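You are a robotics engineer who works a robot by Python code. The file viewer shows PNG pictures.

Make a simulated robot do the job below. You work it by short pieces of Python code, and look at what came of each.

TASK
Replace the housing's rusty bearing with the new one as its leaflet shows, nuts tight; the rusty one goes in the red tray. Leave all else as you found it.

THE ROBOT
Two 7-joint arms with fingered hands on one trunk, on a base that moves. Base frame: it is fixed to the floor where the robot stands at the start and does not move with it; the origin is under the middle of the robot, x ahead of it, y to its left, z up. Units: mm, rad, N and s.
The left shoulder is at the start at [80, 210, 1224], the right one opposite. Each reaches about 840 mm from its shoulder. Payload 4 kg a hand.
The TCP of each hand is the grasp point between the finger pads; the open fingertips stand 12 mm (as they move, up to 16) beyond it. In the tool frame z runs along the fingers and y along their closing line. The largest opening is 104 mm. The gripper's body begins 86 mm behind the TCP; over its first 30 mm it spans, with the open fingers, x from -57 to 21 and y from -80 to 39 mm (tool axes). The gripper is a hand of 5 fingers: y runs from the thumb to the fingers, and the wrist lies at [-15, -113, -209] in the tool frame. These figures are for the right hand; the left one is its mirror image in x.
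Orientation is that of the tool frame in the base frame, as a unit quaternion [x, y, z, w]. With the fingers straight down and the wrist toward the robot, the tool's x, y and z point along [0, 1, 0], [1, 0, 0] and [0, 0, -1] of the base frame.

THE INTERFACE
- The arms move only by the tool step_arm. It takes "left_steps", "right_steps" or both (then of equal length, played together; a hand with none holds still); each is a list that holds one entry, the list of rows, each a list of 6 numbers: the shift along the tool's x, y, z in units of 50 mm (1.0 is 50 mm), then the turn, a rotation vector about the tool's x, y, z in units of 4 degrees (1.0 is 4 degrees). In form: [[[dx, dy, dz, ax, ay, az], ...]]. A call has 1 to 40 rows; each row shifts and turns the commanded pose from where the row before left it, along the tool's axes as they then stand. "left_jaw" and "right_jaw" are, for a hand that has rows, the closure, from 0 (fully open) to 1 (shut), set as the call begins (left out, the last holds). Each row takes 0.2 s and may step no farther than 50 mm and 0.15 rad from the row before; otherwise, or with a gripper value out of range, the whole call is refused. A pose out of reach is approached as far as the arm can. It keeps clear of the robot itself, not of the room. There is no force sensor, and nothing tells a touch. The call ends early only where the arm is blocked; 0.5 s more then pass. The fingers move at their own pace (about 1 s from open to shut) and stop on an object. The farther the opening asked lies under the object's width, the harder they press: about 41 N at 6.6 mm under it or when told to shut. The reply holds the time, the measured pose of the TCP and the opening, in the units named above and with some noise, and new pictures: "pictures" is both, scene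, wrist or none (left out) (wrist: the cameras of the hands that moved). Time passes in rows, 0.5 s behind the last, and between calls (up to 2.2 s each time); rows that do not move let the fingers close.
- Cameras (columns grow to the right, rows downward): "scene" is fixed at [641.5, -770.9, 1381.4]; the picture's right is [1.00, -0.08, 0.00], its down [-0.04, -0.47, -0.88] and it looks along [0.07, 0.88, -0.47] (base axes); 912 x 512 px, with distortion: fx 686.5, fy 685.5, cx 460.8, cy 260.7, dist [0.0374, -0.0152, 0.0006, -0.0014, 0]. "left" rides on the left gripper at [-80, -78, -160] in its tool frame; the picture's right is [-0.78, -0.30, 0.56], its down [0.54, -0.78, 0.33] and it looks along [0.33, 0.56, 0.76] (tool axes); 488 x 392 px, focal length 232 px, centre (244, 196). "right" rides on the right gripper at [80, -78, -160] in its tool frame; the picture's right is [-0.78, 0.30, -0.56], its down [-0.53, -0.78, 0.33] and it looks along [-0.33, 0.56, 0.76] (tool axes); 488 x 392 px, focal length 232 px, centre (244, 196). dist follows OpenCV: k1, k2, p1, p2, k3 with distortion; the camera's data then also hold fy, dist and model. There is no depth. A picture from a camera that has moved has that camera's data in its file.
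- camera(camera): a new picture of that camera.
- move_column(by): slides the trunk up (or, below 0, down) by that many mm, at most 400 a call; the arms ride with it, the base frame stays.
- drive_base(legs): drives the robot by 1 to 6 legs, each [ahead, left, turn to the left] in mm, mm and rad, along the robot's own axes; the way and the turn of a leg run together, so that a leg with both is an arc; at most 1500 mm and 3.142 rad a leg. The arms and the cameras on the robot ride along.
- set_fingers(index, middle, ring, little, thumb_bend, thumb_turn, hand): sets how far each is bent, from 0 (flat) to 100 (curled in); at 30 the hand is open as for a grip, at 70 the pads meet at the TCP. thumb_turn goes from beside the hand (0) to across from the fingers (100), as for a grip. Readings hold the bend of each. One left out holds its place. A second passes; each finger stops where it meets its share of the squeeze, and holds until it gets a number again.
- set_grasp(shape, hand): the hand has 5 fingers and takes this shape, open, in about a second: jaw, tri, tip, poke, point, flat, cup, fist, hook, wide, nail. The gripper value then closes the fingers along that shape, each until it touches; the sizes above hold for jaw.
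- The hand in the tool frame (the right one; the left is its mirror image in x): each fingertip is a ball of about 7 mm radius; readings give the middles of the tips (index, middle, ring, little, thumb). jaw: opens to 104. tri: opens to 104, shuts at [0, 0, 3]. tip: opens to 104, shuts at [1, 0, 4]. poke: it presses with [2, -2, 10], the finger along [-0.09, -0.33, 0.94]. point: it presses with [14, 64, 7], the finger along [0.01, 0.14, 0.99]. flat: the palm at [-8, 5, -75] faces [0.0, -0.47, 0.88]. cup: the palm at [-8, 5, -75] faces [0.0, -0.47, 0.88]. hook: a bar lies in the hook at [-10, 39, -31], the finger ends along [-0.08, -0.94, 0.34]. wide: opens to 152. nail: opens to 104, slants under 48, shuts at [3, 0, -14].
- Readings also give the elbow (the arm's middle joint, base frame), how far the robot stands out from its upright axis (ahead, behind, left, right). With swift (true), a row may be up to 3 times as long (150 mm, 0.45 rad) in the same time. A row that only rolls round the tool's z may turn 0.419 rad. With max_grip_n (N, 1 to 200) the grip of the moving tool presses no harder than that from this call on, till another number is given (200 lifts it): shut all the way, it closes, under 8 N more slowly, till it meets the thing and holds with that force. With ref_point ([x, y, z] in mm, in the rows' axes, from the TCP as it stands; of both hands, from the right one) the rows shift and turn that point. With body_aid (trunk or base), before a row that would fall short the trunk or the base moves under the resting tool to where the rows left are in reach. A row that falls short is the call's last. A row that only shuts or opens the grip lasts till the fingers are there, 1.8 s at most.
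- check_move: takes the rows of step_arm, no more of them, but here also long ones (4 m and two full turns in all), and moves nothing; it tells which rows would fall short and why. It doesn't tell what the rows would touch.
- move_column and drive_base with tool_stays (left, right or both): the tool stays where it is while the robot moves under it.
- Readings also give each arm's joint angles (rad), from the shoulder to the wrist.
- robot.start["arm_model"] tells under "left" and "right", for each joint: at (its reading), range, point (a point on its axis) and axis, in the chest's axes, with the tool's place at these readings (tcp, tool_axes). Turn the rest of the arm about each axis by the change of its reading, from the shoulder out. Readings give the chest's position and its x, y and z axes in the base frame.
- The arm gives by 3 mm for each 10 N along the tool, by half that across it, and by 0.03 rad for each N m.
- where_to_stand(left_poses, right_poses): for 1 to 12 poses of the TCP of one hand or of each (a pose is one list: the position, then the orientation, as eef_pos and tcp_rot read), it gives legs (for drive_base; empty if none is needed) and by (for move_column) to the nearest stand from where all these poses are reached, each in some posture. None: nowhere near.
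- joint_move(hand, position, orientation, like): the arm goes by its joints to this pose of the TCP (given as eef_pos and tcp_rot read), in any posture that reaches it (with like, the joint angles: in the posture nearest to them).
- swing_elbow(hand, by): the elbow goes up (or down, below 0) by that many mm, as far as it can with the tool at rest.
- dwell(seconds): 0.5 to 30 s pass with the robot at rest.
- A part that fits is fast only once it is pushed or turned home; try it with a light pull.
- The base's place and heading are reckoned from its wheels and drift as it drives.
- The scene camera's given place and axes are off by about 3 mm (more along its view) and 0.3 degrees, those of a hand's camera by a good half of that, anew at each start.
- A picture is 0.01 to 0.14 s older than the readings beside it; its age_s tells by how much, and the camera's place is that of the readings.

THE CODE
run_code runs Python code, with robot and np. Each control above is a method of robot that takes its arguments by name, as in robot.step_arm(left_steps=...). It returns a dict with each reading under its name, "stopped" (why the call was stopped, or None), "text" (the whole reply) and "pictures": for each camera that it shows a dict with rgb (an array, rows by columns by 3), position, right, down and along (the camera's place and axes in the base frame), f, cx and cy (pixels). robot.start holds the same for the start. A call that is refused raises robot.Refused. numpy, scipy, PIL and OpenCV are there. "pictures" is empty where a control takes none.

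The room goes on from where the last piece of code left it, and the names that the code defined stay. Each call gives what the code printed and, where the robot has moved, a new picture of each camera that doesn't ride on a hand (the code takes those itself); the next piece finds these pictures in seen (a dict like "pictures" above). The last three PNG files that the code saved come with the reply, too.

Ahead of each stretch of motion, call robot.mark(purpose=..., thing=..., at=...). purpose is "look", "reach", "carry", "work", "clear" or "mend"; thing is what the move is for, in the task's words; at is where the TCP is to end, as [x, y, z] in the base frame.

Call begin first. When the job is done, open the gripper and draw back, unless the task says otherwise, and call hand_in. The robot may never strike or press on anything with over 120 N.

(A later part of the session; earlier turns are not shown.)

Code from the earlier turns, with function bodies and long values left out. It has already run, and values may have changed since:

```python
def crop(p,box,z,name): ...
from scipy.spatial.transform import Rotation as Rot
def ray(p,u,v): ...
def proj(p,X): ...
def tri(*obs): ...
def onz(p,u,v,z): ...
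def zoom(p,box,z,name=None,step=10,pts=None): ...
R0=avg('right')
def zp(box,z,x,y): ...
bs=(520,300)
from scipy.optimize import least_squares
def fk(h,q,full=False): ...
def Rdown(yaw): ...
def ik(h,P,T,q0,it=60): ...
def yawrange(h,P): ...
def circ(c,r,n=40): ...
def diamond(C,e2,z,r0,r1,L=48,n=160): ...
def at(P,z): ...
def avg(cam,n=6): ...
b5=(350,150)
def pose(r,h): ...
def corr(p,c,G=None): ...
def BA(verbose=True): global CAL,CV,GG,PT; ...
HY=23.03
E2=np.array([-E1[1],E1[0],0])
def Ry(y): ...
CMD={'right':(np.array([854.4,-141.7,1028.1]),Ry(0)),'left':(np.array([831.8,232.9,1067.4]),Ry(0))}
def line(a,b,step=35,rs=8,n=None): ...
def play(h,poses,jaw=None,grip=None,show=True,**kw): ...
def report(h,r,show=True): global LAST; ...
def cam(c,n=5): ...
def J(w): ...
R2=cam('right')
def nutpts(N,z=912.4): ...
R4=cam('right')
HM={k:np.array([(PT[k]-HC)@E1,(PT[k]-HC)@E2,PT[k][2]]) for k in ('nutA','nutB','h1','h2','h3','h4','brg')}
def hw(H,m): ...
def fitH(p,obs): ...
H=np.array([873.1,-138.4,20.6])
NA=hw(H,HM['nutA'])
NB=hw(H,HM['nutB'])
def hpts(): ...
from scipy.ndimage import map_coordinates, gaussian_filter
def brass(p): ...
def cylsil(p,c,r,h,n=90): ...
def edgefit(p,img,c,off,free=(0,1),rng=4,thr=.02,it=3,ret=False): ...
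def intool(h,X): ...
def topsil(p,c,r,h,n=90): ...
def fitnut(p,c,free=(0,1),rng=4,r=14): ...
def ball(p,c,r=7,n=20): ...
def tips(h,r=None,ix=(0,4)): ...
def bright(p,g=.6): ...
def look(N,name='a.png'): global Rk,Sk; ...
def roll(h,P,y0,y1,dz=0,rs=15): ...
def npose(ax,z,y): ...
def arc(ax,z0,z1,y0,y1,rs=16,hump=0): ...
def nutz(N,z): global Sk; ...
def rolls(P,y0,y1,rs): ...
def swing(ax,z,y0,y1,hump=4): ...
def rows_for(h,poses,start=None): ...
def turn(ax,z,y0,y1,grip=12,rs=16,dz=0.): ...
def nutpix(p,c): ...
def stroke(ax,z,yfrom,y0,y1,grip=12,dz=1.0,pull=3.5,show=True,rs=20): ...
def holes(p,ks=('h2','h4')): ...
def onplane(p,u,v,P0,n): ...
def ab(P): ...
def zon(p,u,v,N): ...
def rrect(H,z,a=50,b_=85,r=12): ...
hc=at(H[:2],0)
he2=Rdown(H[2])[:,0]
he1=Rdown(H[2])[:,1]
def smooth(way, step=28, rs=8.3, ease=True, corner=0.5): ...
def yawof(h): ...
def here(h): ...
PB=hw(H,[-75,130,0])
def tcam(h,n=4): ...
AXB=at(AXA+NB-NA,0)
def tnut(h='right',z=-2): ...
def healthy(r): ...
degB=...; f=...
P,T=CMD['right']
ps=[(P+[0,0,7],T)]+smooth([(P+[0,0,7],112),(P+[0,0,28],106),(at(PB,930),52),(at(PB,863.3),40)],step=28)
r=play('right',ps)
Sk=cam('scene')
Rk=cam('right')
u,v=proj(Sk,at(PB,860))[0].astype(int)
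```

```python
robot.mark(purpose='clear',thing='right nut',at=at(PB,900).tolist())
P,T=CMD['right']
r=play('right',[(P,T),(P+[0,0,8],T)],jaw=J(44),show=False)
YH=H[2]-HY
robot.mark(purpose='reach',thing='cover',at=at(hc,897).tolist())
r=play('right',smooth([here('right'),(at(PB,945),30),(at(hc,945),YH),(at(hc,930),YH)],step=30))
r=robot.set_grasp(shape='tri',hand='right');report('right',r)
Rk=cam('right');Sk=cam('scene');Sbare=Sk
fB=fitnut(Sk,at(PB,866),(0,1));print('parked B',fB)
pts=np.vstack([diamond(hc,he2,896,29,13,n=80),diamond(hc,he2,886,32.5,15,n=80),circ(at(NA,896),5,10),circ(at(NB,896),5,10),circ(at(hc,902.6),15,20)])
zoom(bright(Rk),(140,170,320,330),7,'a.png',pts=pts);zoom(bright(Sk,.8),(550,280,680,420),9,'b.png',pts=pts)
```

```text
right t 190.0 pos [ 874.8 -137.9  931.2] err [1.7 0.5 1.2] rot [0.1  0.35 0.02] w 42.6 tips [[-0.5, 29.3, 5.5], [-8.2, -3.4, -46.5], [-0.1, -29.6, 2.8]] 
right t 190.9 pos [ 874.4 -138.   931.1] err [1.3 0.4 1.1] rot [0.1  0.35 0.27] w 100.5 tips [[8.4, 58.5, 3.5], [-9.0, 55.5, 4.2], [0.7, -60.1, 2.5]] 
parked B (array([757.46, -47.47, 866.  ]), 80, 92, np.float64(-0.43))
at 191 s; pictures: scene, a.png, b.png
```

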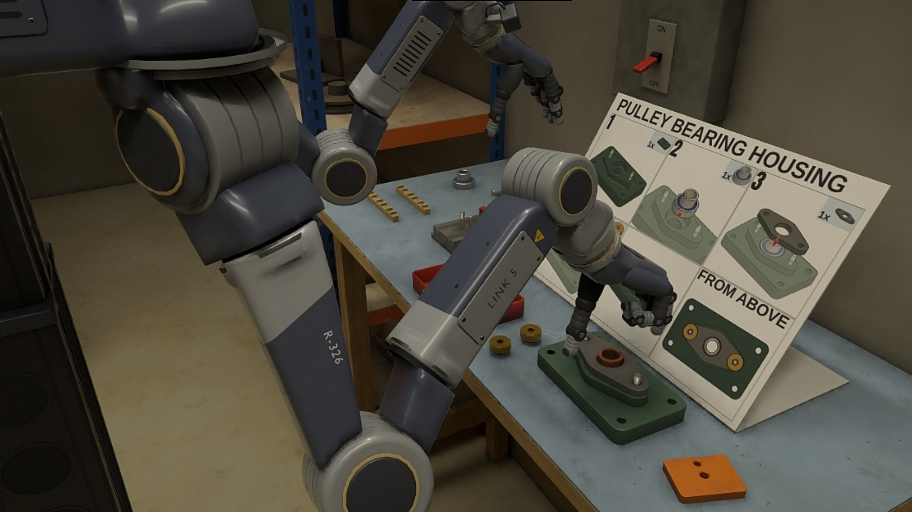

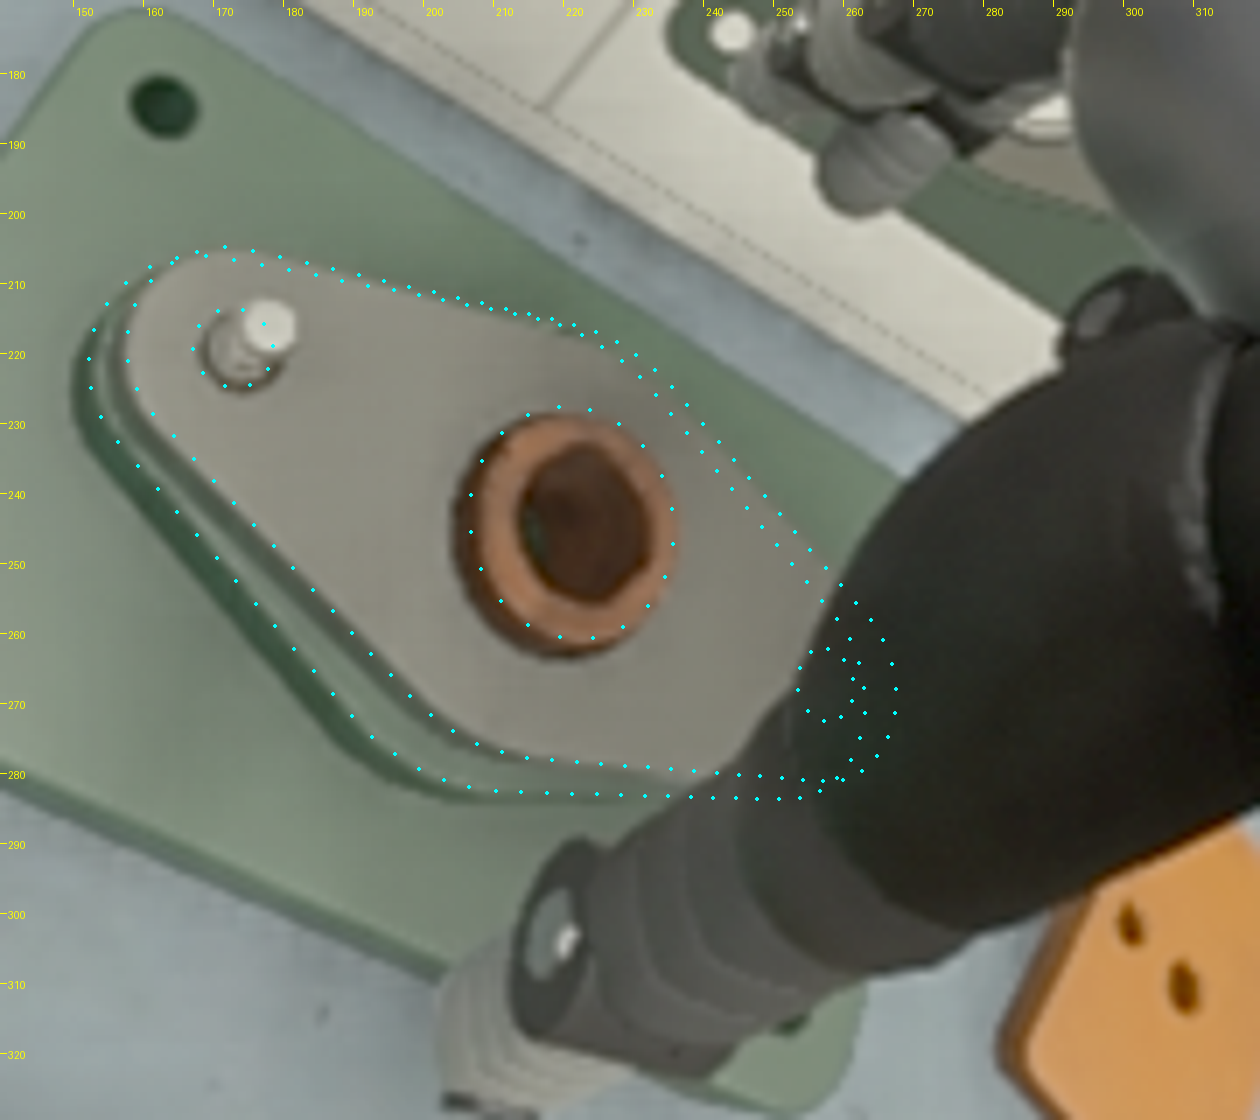

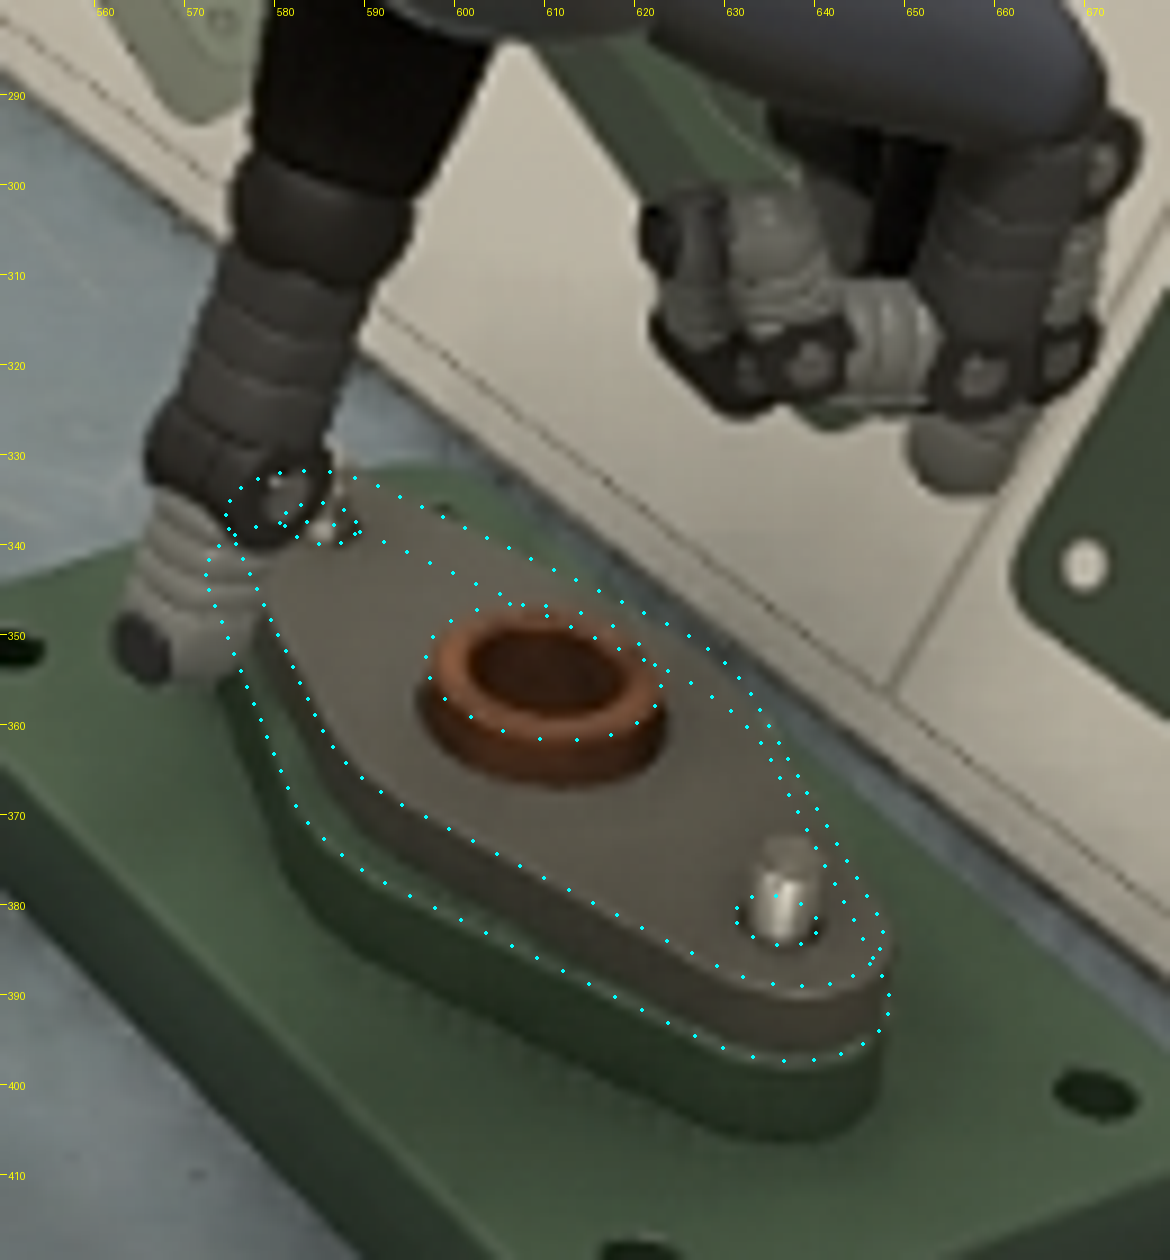

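```python
gC=at(hc,894.4)+[-1,-.5,0]
r=play('right',smooth([here('right'),(at(gC,915),YH),(gC,YH)],step=14),jaw=J(72))
Rk=cam('right');Sk=cam('scene')
tp=np.vstack([ball(Sk,t) for t in tips('right',ix=(0,1,4))]);print([t.round(1) for t in tips('right',ix=(0,1,4))],[ab(t) for t in tips('right',ix=(0,1,4))])
zoom(bright(Rk),(150,160,320,320),7,'a.png',pts=pts);zoom(bright(Sk,.8),(550,300,680,420),9,'b.png',pts=tp)
```

```text
right t 192.2 pos [ 872.7 -138.5  896. ] err [0.6 0.4 1.6] rot [0.1  0.35 0.27] w 75.5 tips [[7.3, 42.6, 3.3], [-9.0, 43.2, 4.2], [0.1, -46.9, 3.6]] 
[array([ 909.9, -116.5,  892.5]), array([ 916.2, -131.5,  891.5]), array([ 828.8, -155.1,  892.6])] [array([ 42.1,   7.6, 892.5]), array([ 42.8,  -8.7, 891.5]), array([-47.3,  -0.1, 892.6])]
at 192 s; pictures: scene, a.png, b.png
```

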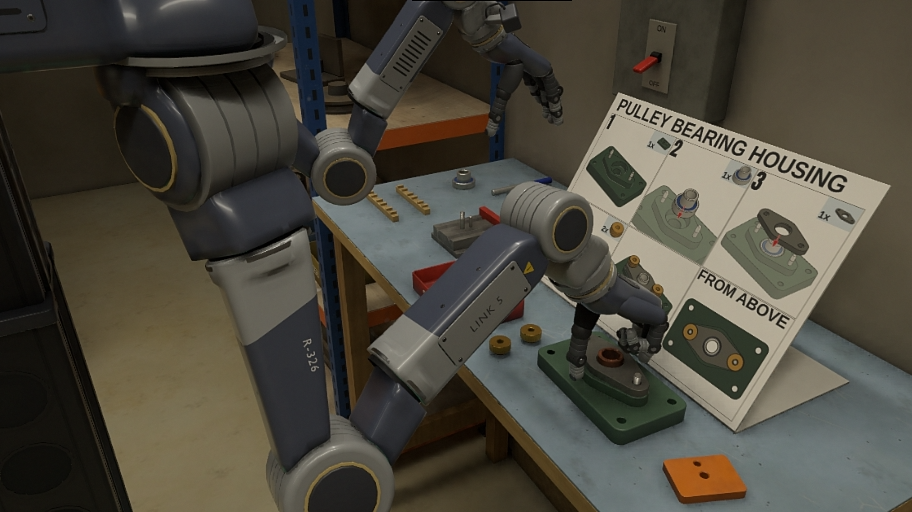

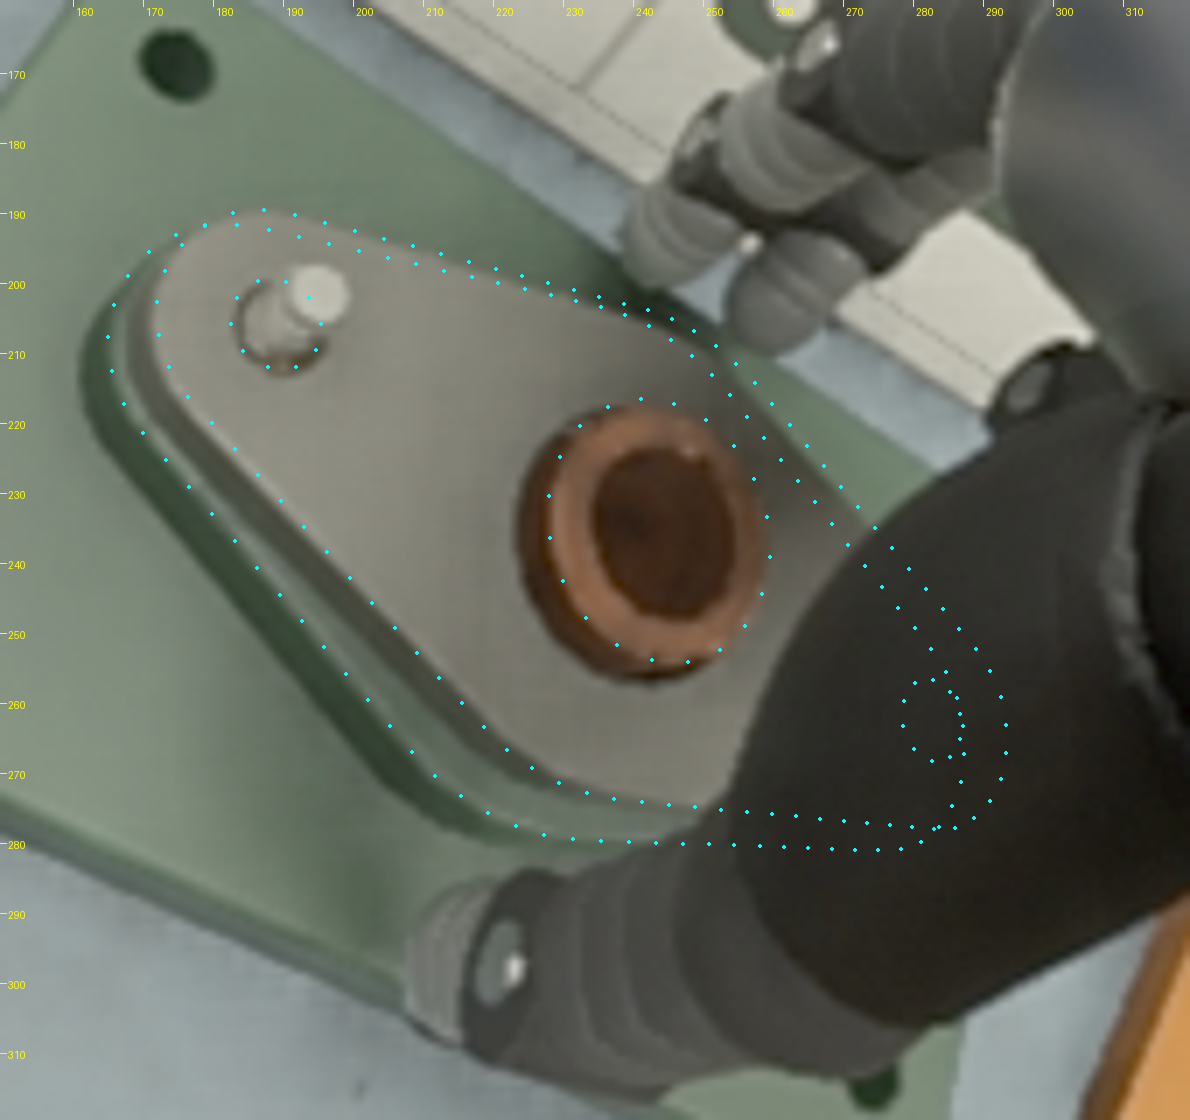

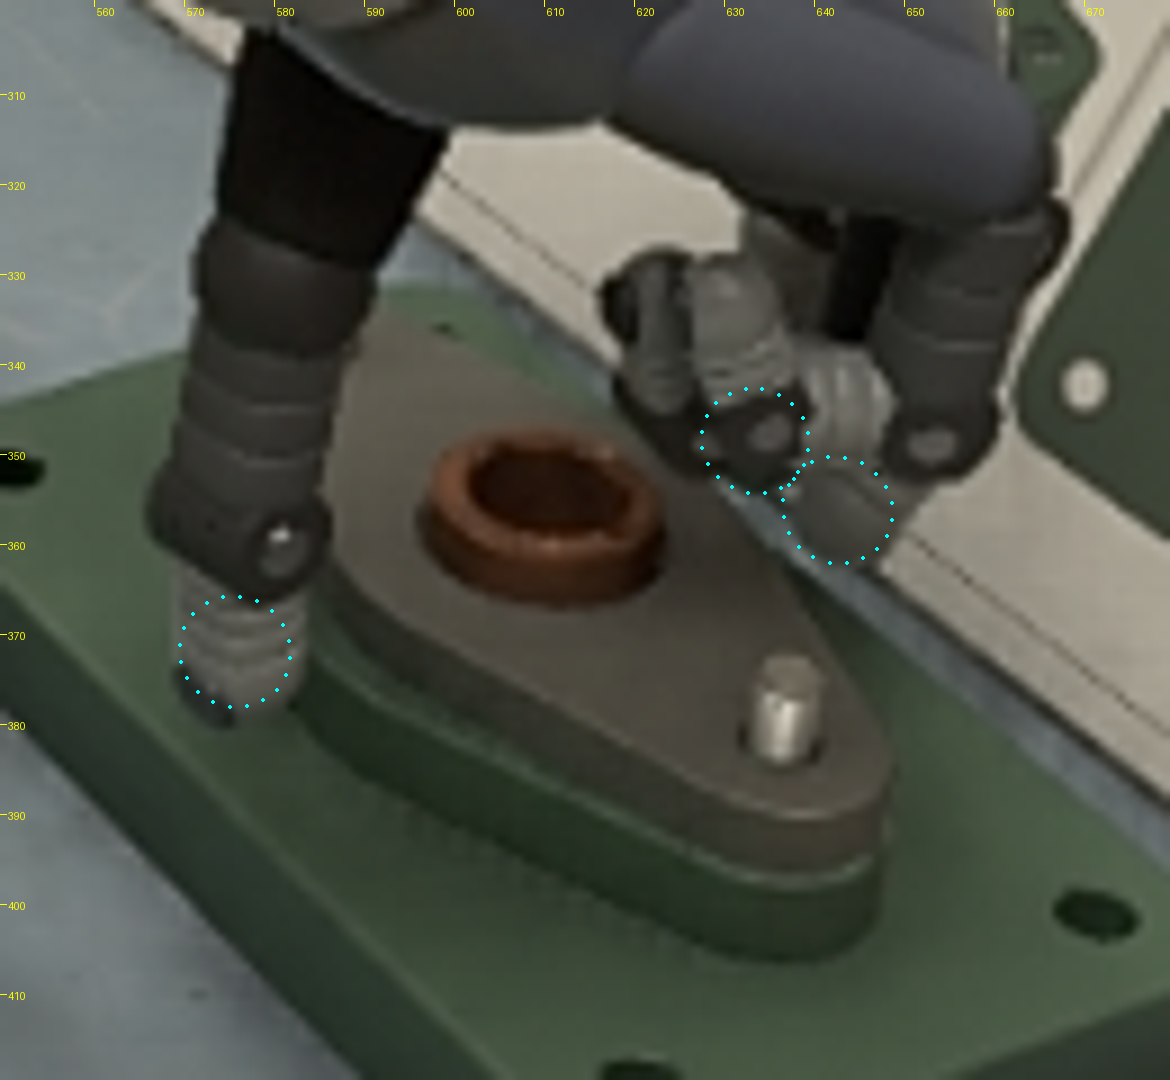

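```python
gC=gC+1.5*he1+[0,0,.4]
r=play('right',[(gC,Ry(YH)),(gC,Ry(YH)),(gC,Ry(YH)),(gC,Ry(YH))],jaw=1,grip=15)
Rk=cam('right');Sk=cam('scene');Rgrip=Rk;Sgrip=Sk;Pgrip=pose(r,'right')
tp=np.vstack([ball(Sk,t) for t in tips('right',ix=(0,1,4))]);print([ab(t) for t in tips('right',ix=(0,1,4))])
zoom(bright(Rk),(150,160,320,320),7,'a.png',pts=pts);zoom(bright(Sk,.8),(550,300,680,420),9,'b.png',pts=tp)
```

```text
right t 193.5 pos [ 875.5 -139.9  897.1] err [ 2.  -1.5  2.3] rot [0.22 0.12 0.18] w 53.5 tips [[8.6, 32.5, 3.8], [-9.5, 32.9, 5.2], [-0.6, -35.5, 3.2]] 
[array([ 34.2,   6.5, 893.3]), array([ 34.6, -11.6, 891.8]), array([-33.8,  -2.9, 893.9])]
at 193 s; pictures: scene, a.png, b.png
```

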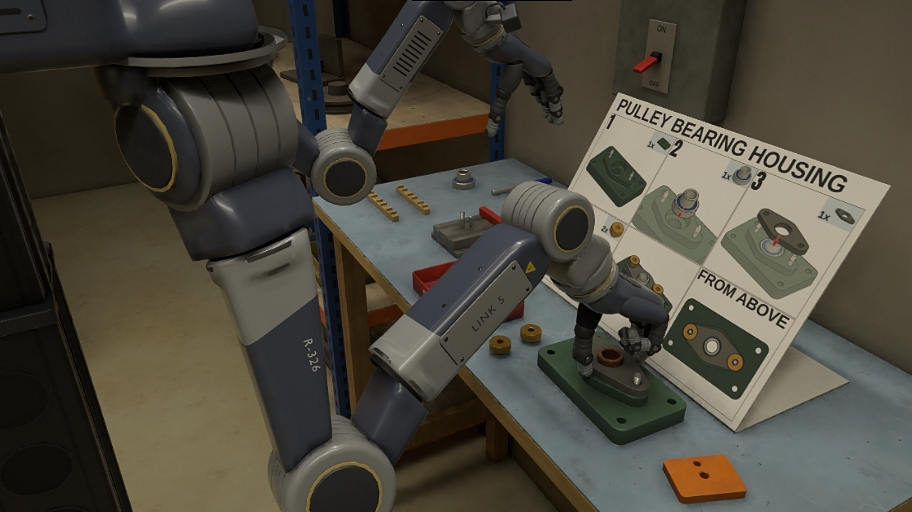

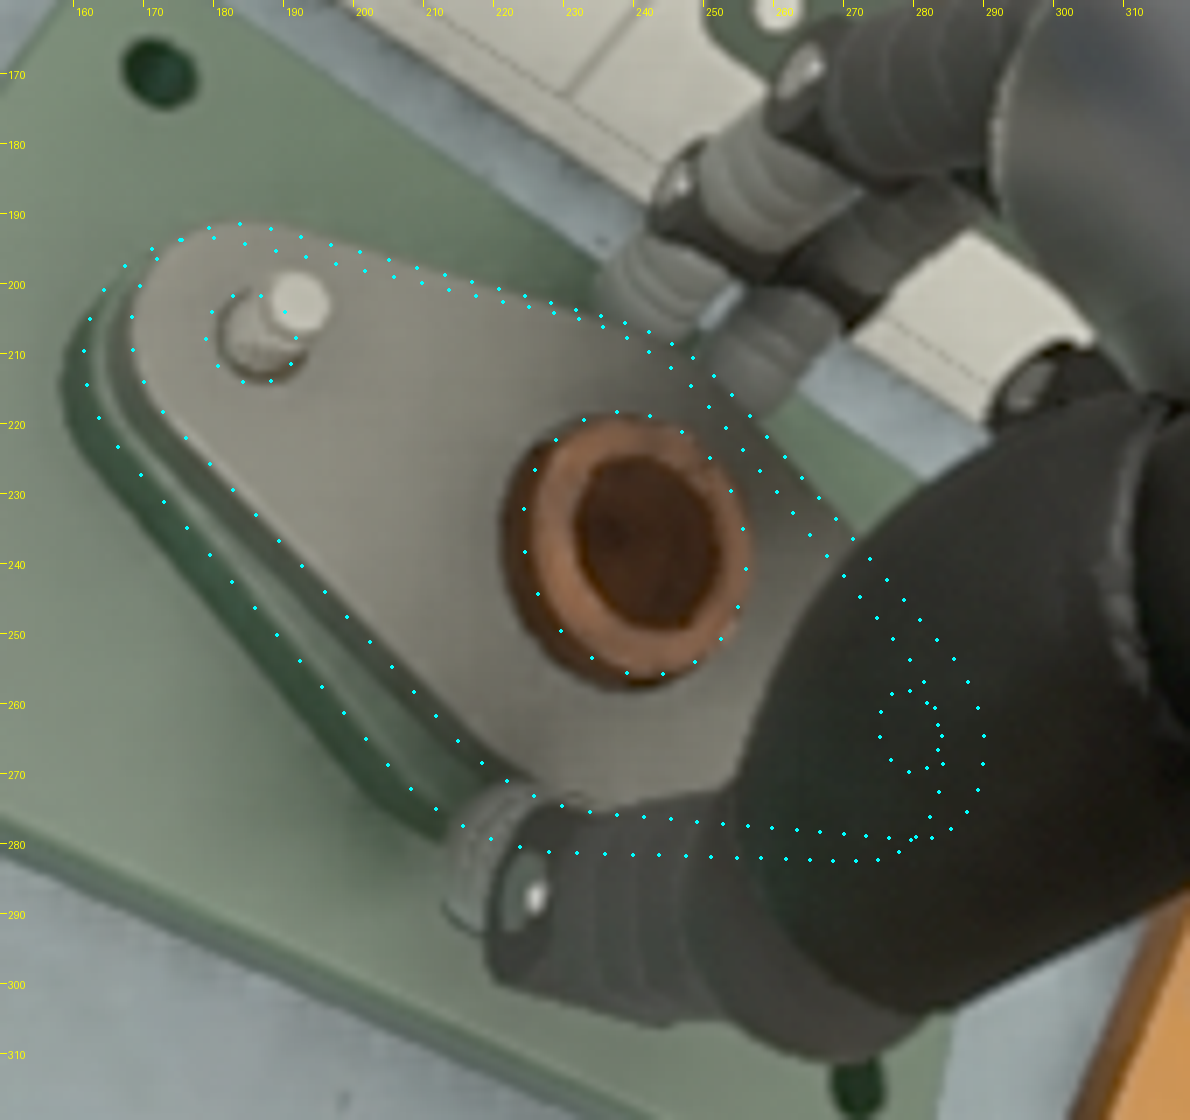

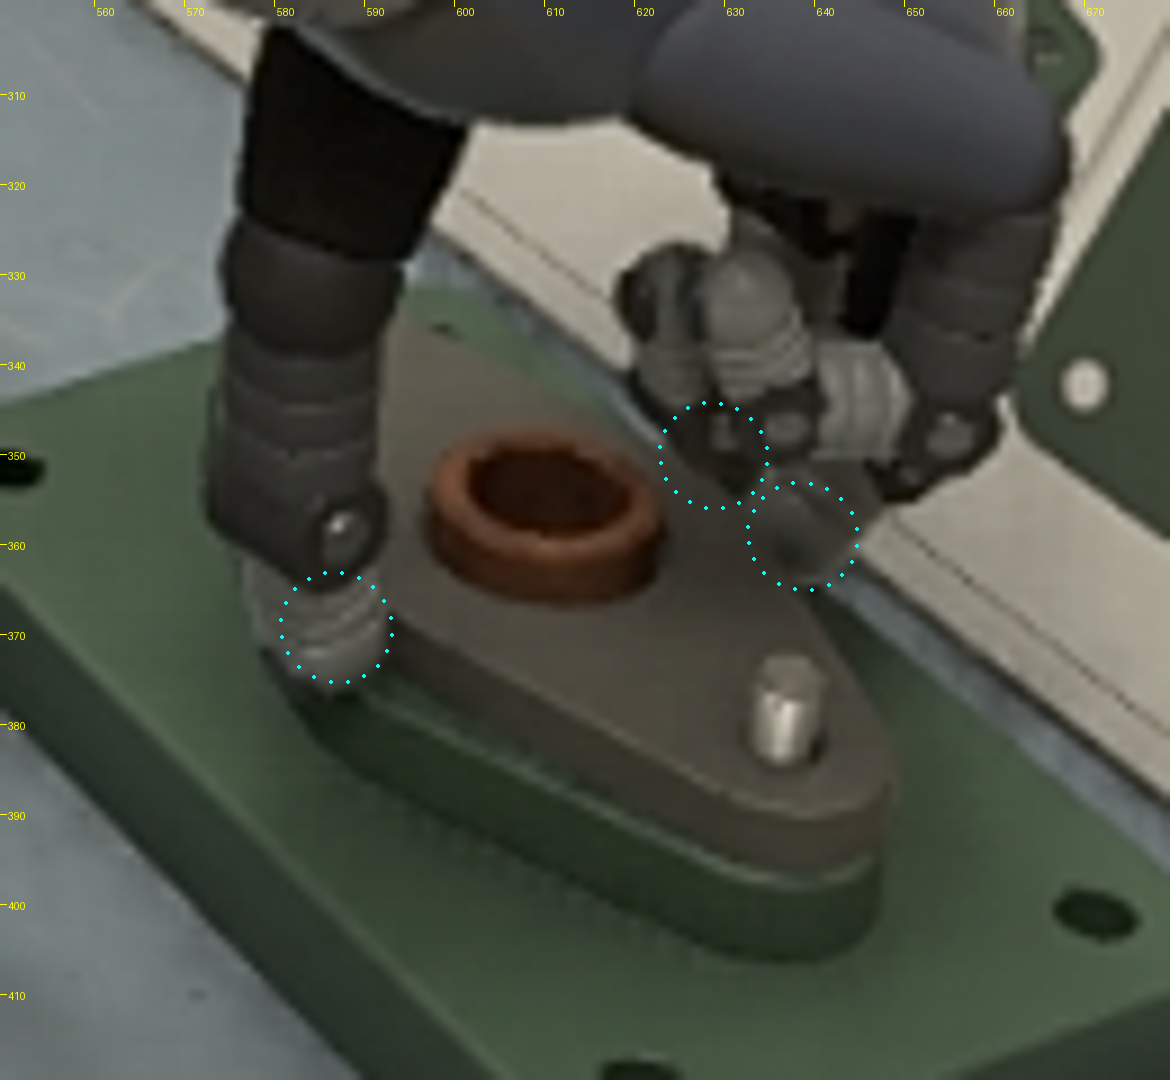

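```python
robot.mark(purpose='carry',thing='cover',at=at(hc,930).tolist())
r=play('right',[(gC+[0,0,z],Ry(YH)) for z in (3,7,12,18,25,32)])
Rk=cam('right');Sk=cam('scene');Rlift=Rk;Slift=Sk
pts2=np.vstack([diamond(hc,he2,928,29,13,n=80),circ(at(NA,928),5,10),circ(at(NB,928),5,10)])
zoom(bright(Rk),(140,160,320,320),7,'a.png',pts=pts2);zoom(bright(Sk,.8),(550,280,680,420),9,'b.png',pts=pts2)
```

```text
right t 195.2 pos [ 873.2 -138.   928.6] err [-0.3  0.4  1.8] rot [0.17 0.44 0.18] w 46.9 tips [[8.6, 30.0, 4.5], [-8.9, 30.8, 4.1], [-0.3, -33.2, 3.9]]
at 195 s; pictures: scene, a.png, b.png
```

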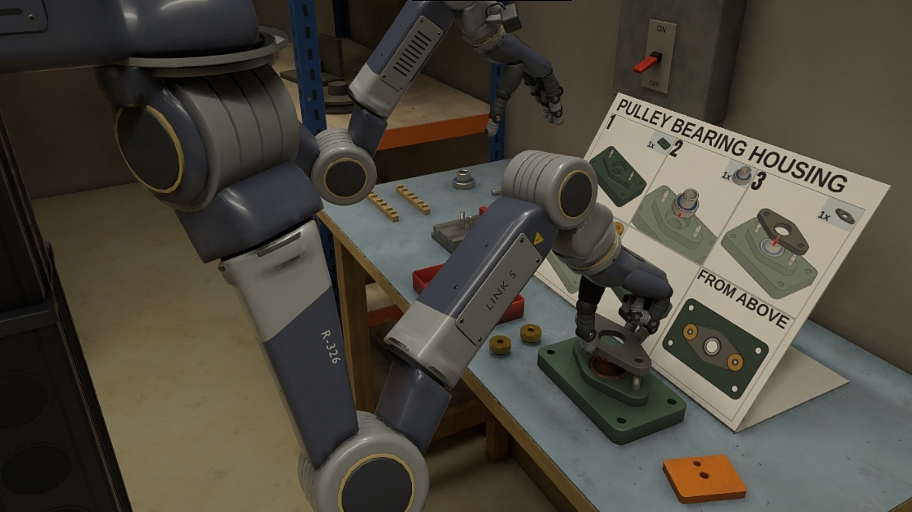

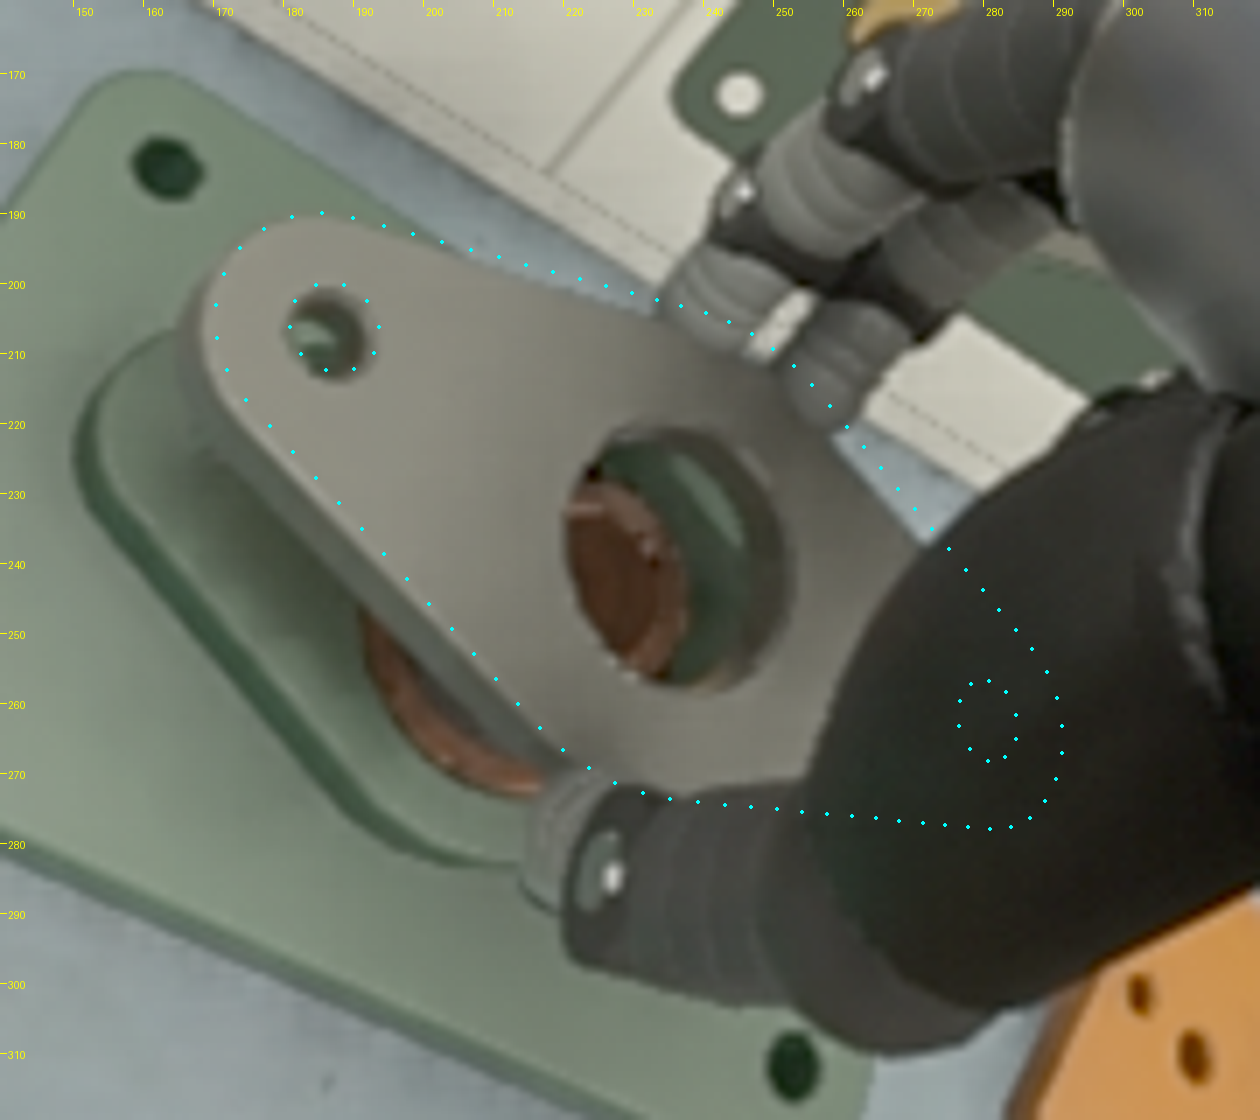

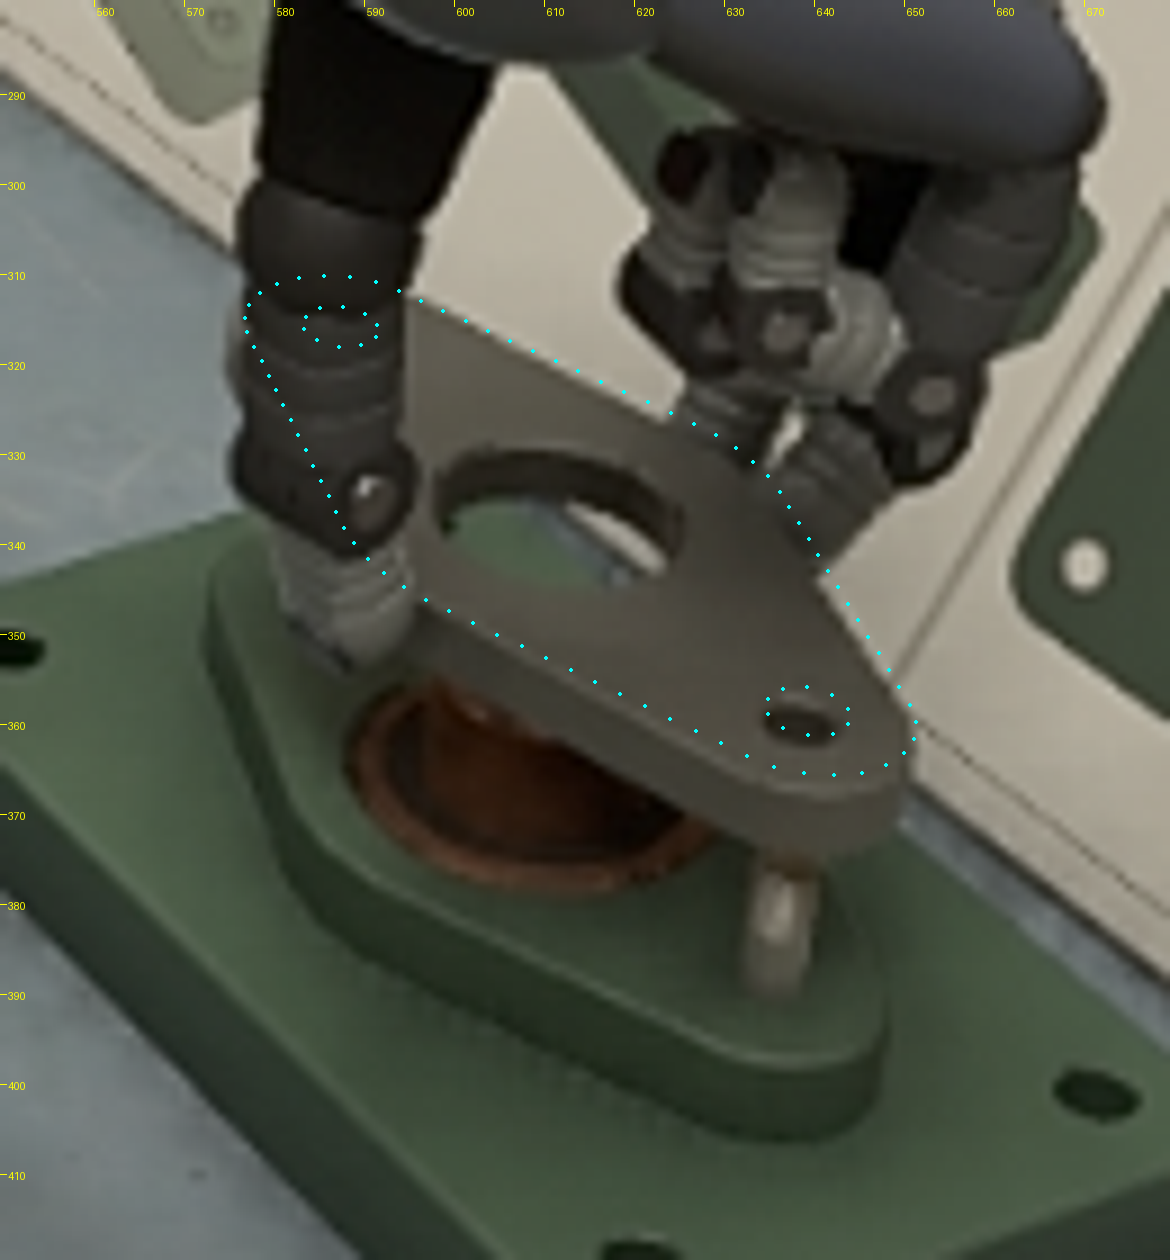

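```python
def cov_local():
    return diamond(np.zeros(3),np.array([0,1.,0]),0,29,13,L=48.2,n=1500)
COV=cov_local();CH=circ([0,0,0],16,400);HA=circ([0,48.2,0],5,200);HB=circ([0,-48.2,0],5,200)
def fitrigid(obs,x0,prior=None):
    # obs: (cam, modelcurve, [pixels]); x=(pos,rotvec about housing axes)
    def tf(x,M): return x[:3]+(Rot.from_euler('z',H[2],degrees=True)*Rot.from_rotvec(np.radians(x[3:]))).apply(M)
    def res(x):
        o=[]
        for p,M,px in obs:
            uv=proj(p,tf(x,M))
            if len(M)==1:o+=list(uv[0]-px[0]);continue
            t=np.roll(uv,-1,0)-np.roll(uv,1,0);nn=np.stack([t[:,1],-t[:,0]],1);nn/=np.linalg.norm(nn,axis=1)[:,None]
            for q in px:
                i=np.argmin(np.linalg.norm(uv-q,axis=1));o.append((uv[i]-q)@nn[i])
        return np.array(o)
    s=least_squares(res,x0,diff_step=None,loss='soft_l1',f_scale=.5);return s.x,np.sqrt(np.mean(s.fun**2)),tf
zr=lambda L:[np.array(zp((140,160),7,*q)) for q in L];zs=lambda L:[np.array(zp((550,280),9,*q)) for q in L]
# the hand camera is tied to the housing's holes first
def tie(p,obs,free=3):
    def mk(x):
        q=dict(p);q['position']=p['position']+x[:3];return q
    s=least_squares(lambda x:np.r_[np.concatenate([proj(mk(x),X)[0]-uv for X,uv in obs])/.4,x/1.5],np.zeros(3));print('tie',s.x.round(1),np.abs(s.fun[:-3]*.4).max().round(1));return mk(s.x)
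Rt=tie(Rlift,[(hw(H,HM['h3']),zr([(167,168)])[0]),(hw(H,HM['h2']),zr([(793,1067)])[0]),(PT['d2'],zr([(740,94)])[0])])
obs=[(Rt,np.array([[0,48.2,0]]),zr([(327,334)])),(Rt,CH,zr([(566,520),(660,424),(795,585),(700,691),(600,650),(760,470)])),(Rt,COV,zr([(450,250),(600,300),(320,214),(202,320),(350,527),(480,668),(700,797),(880,492)])),
 (Slift,np.array([[0,-48.2,0]]),zs([(800,724)])),(Slift,CH,zs([(436,503),(560,450),(685,530),(560,586)])),(Slift,COV,zs([(470,322),(620,398),(860,640),(915,750),(830,799),(600,700),(480,632)]))]
x,rms,tf=fitrigid(obs,np.r_[at(hc,927),0,0,0]);print(ab(x[:3]),x[3:].round(1),rms)
Rc=Rot.from_euler('z',H[2],degrees=True)*Rot.from_rotvec(np.radians(x[3:]))
print('tips in cover frame',[Rc.inv().apply(t-x[:3]).round(1) for t in tips('right',ix=(0,1,4))])
pts2=tf(x,np.vstack([COV[::20],CH[::20],HA[::20],HB[::20],COV[::20]-[0,0,10]]))
zoom(bright(Rt),(140,160,320,320),7,'a.png',pts=pts2);zoom(bright(Slift,.8),(550,280,680,420),9,'b.png',pts=np.vstack([pts2]+[ball(Sk,t) for t in tips('right',ix=(0,1,4))]))
```

```text
tie [ 1.1  1.3 -0.8] 0.3
[  0.5   0.9 926.3] [1.6 1.2 0.1] 0.6467967019622706
tips in cover frame [array([29.8,  8. , -2. ]), array([30.6, -9.5, -1.1]), array([-33.4,  -0.9,  -2.1])]
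at 195 s; pictures: a.png, b.png
```

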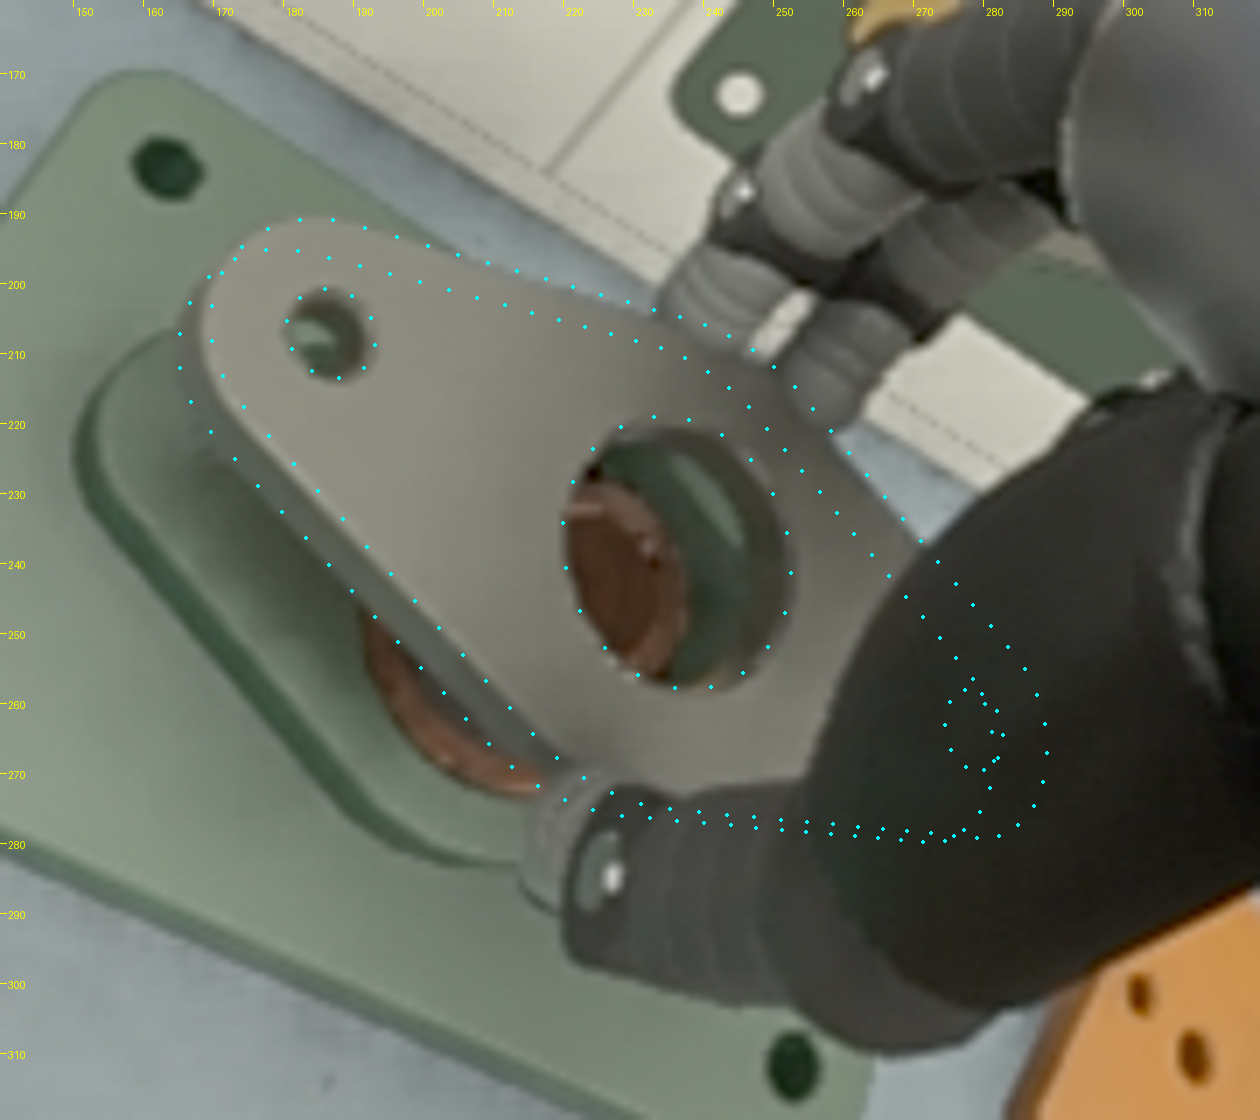

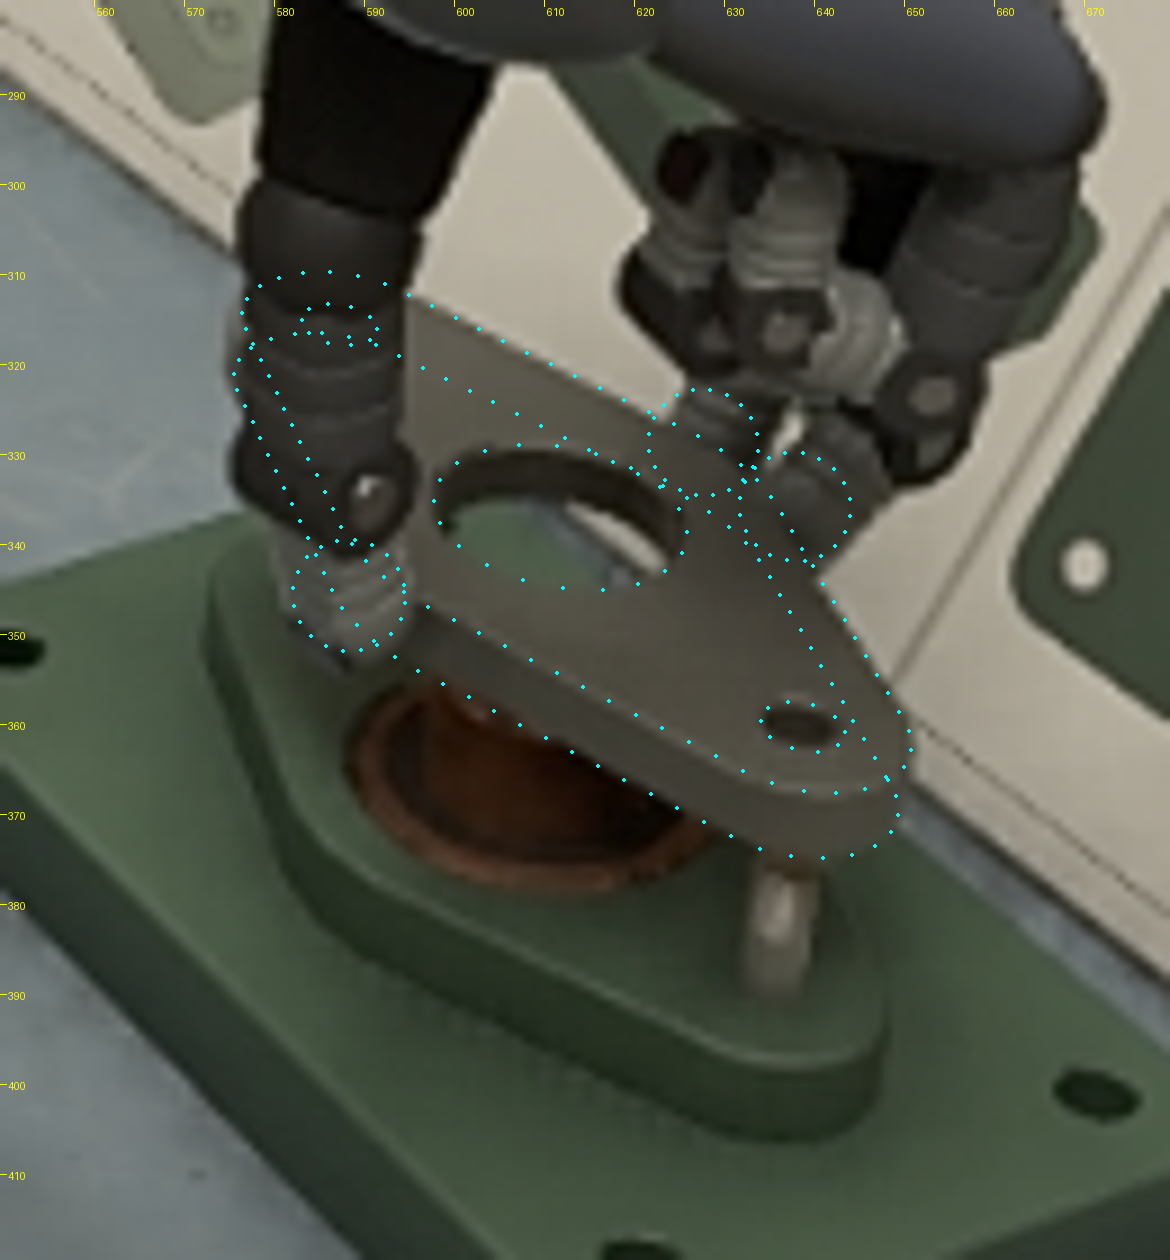

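```python
Sc=CV['S']
foot=onz(Sc,350,488,0);print('shelf foot',ab(foot),'leg foot',ab(onz(Sc,372,511,0)))
for uv in ((330,148),(490,122),(490,110),(320,150)): print(uv,ab(onplane(Sc,*uv,foot,E2)))
print('table left end',ab(onz(Sc,313,198,852)),ab(onz(Sc,513,158,852)),'new',ab(PT['new']))
print('right end',ab(onz(CV['R1'],*zp((0,0),3,935,880),852)),ab(onz(CV['R1'],*zp((0,0),3,897,1170),852)))
print('orange',[ab(onz(Sc,*zp(bs,5,*q),860)) for q in ((715,805),(1025,772),(1137,950),(815,985))])
TR=np.mean([onz(Sc,*zp(b5,6,*q),879) for q in ((745,645),(1043,892),(645,1015),(378,735))],0);print('tray',TR,ab(TR))
NEW=PT['new']
for name,P,y in (('housing',at(hc,899),-45),('housing',at(hc,899),-25),('tray',at(TR,881),-15),('new',at(NEW,879),15)):
    print(name,robot.check_move(left_steps=[rows_for('left',line(CMD['left'],(P,Ry(y)),n=4))])['text'][:300])
```

```text
shelf foot [-127.2  791.6    0. ] leg foot [-101.3  694.2    0. ]
(330, 148) [-96.4 792.9 926.4]
(490, 122) [277.9 808.8 926.1]
(490, 110) [277.3 808.7 953.5]
(320, 150) [-117.3  792.   925.6]
table left end [-156.1  731.6  852. ] [311.4 758.4 852. ] new [138.1 661.5 881.8]
right end [  56.1 -269.1  852. ] [ -95.3 -276.1  852. ]
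orange [array([ -25.3, -128.8,  860. ]), array([  39.3, -149.7,  860. ]), array([  22.7, -195.4,  860. ]), array([ -40.3, -174.7,  860. ])]
tray [726.725  78.7   879.   ] [-60.6 254.7 879. ]
housing every row is in reach
left fingertips at the last pose, as now bent (base frame): [[923.0, -166.0, 897.0], [930.0, -151.0, 896.0], [938.0, -135.0, 900.0], [941.0, -120.0, 919.0], [817.0, -116.0, 898.0]]
housing left hand would fall short: row 4 (row 4: the arm would meet the other arm; short by 8.0 mm and 0.017 rad; the last pose is in reach with the trunk moved by 50.0 mm; with body_aid the robot looks for a place from which the rows are in reach)
left fingertips at the last pose, as now bent (base frame)
tray every row is in reach
left fingertips at the last pose, as now bent (base frame): [[784.0, 81.0, 879.0], [782.0, 98.0, 878.0], [781.0, 115.0, 882.0], [776.0, 129.0, 901.0], [667.0, 71.0, 880.0]]
new every row is in reach
left fingertips at the last pose, as now bent (base frame): [[819.0, 560.0, 877.0], [809.0, 574.0, 876.0], [799.0, 588.0, 880.0], [788.0, 598.0, 899.0], [723.0, 493.0, 878.0]]
at 195 s; pictures: scene
```

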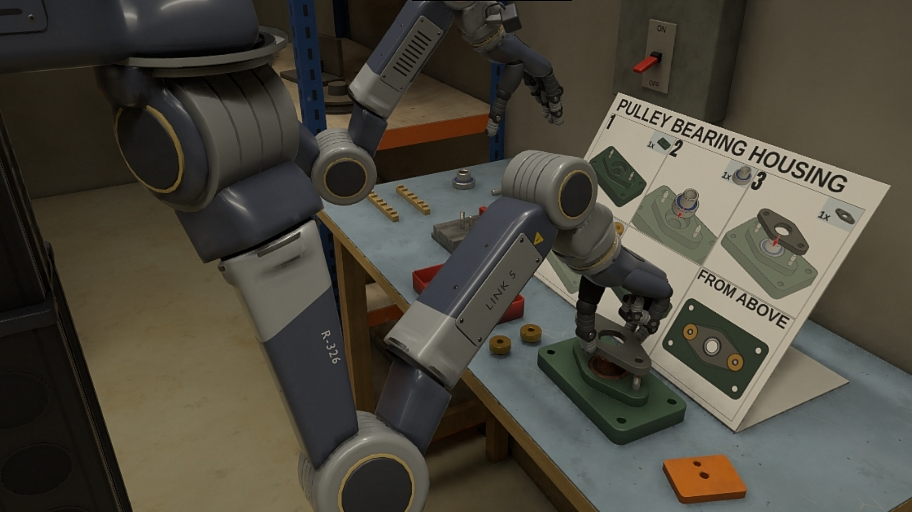

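```python
zoom(bright(R2),(0,0,488,392),3,'a.png',step=20);zoom(bright(R0),(244,0,488,260),5,'b.png',step=20);zoom(bright(R4),(0,0,488,392),3,'c.png',step=20)
```

```text
at 195 s; pictures: a.png, b.png, c.png
```

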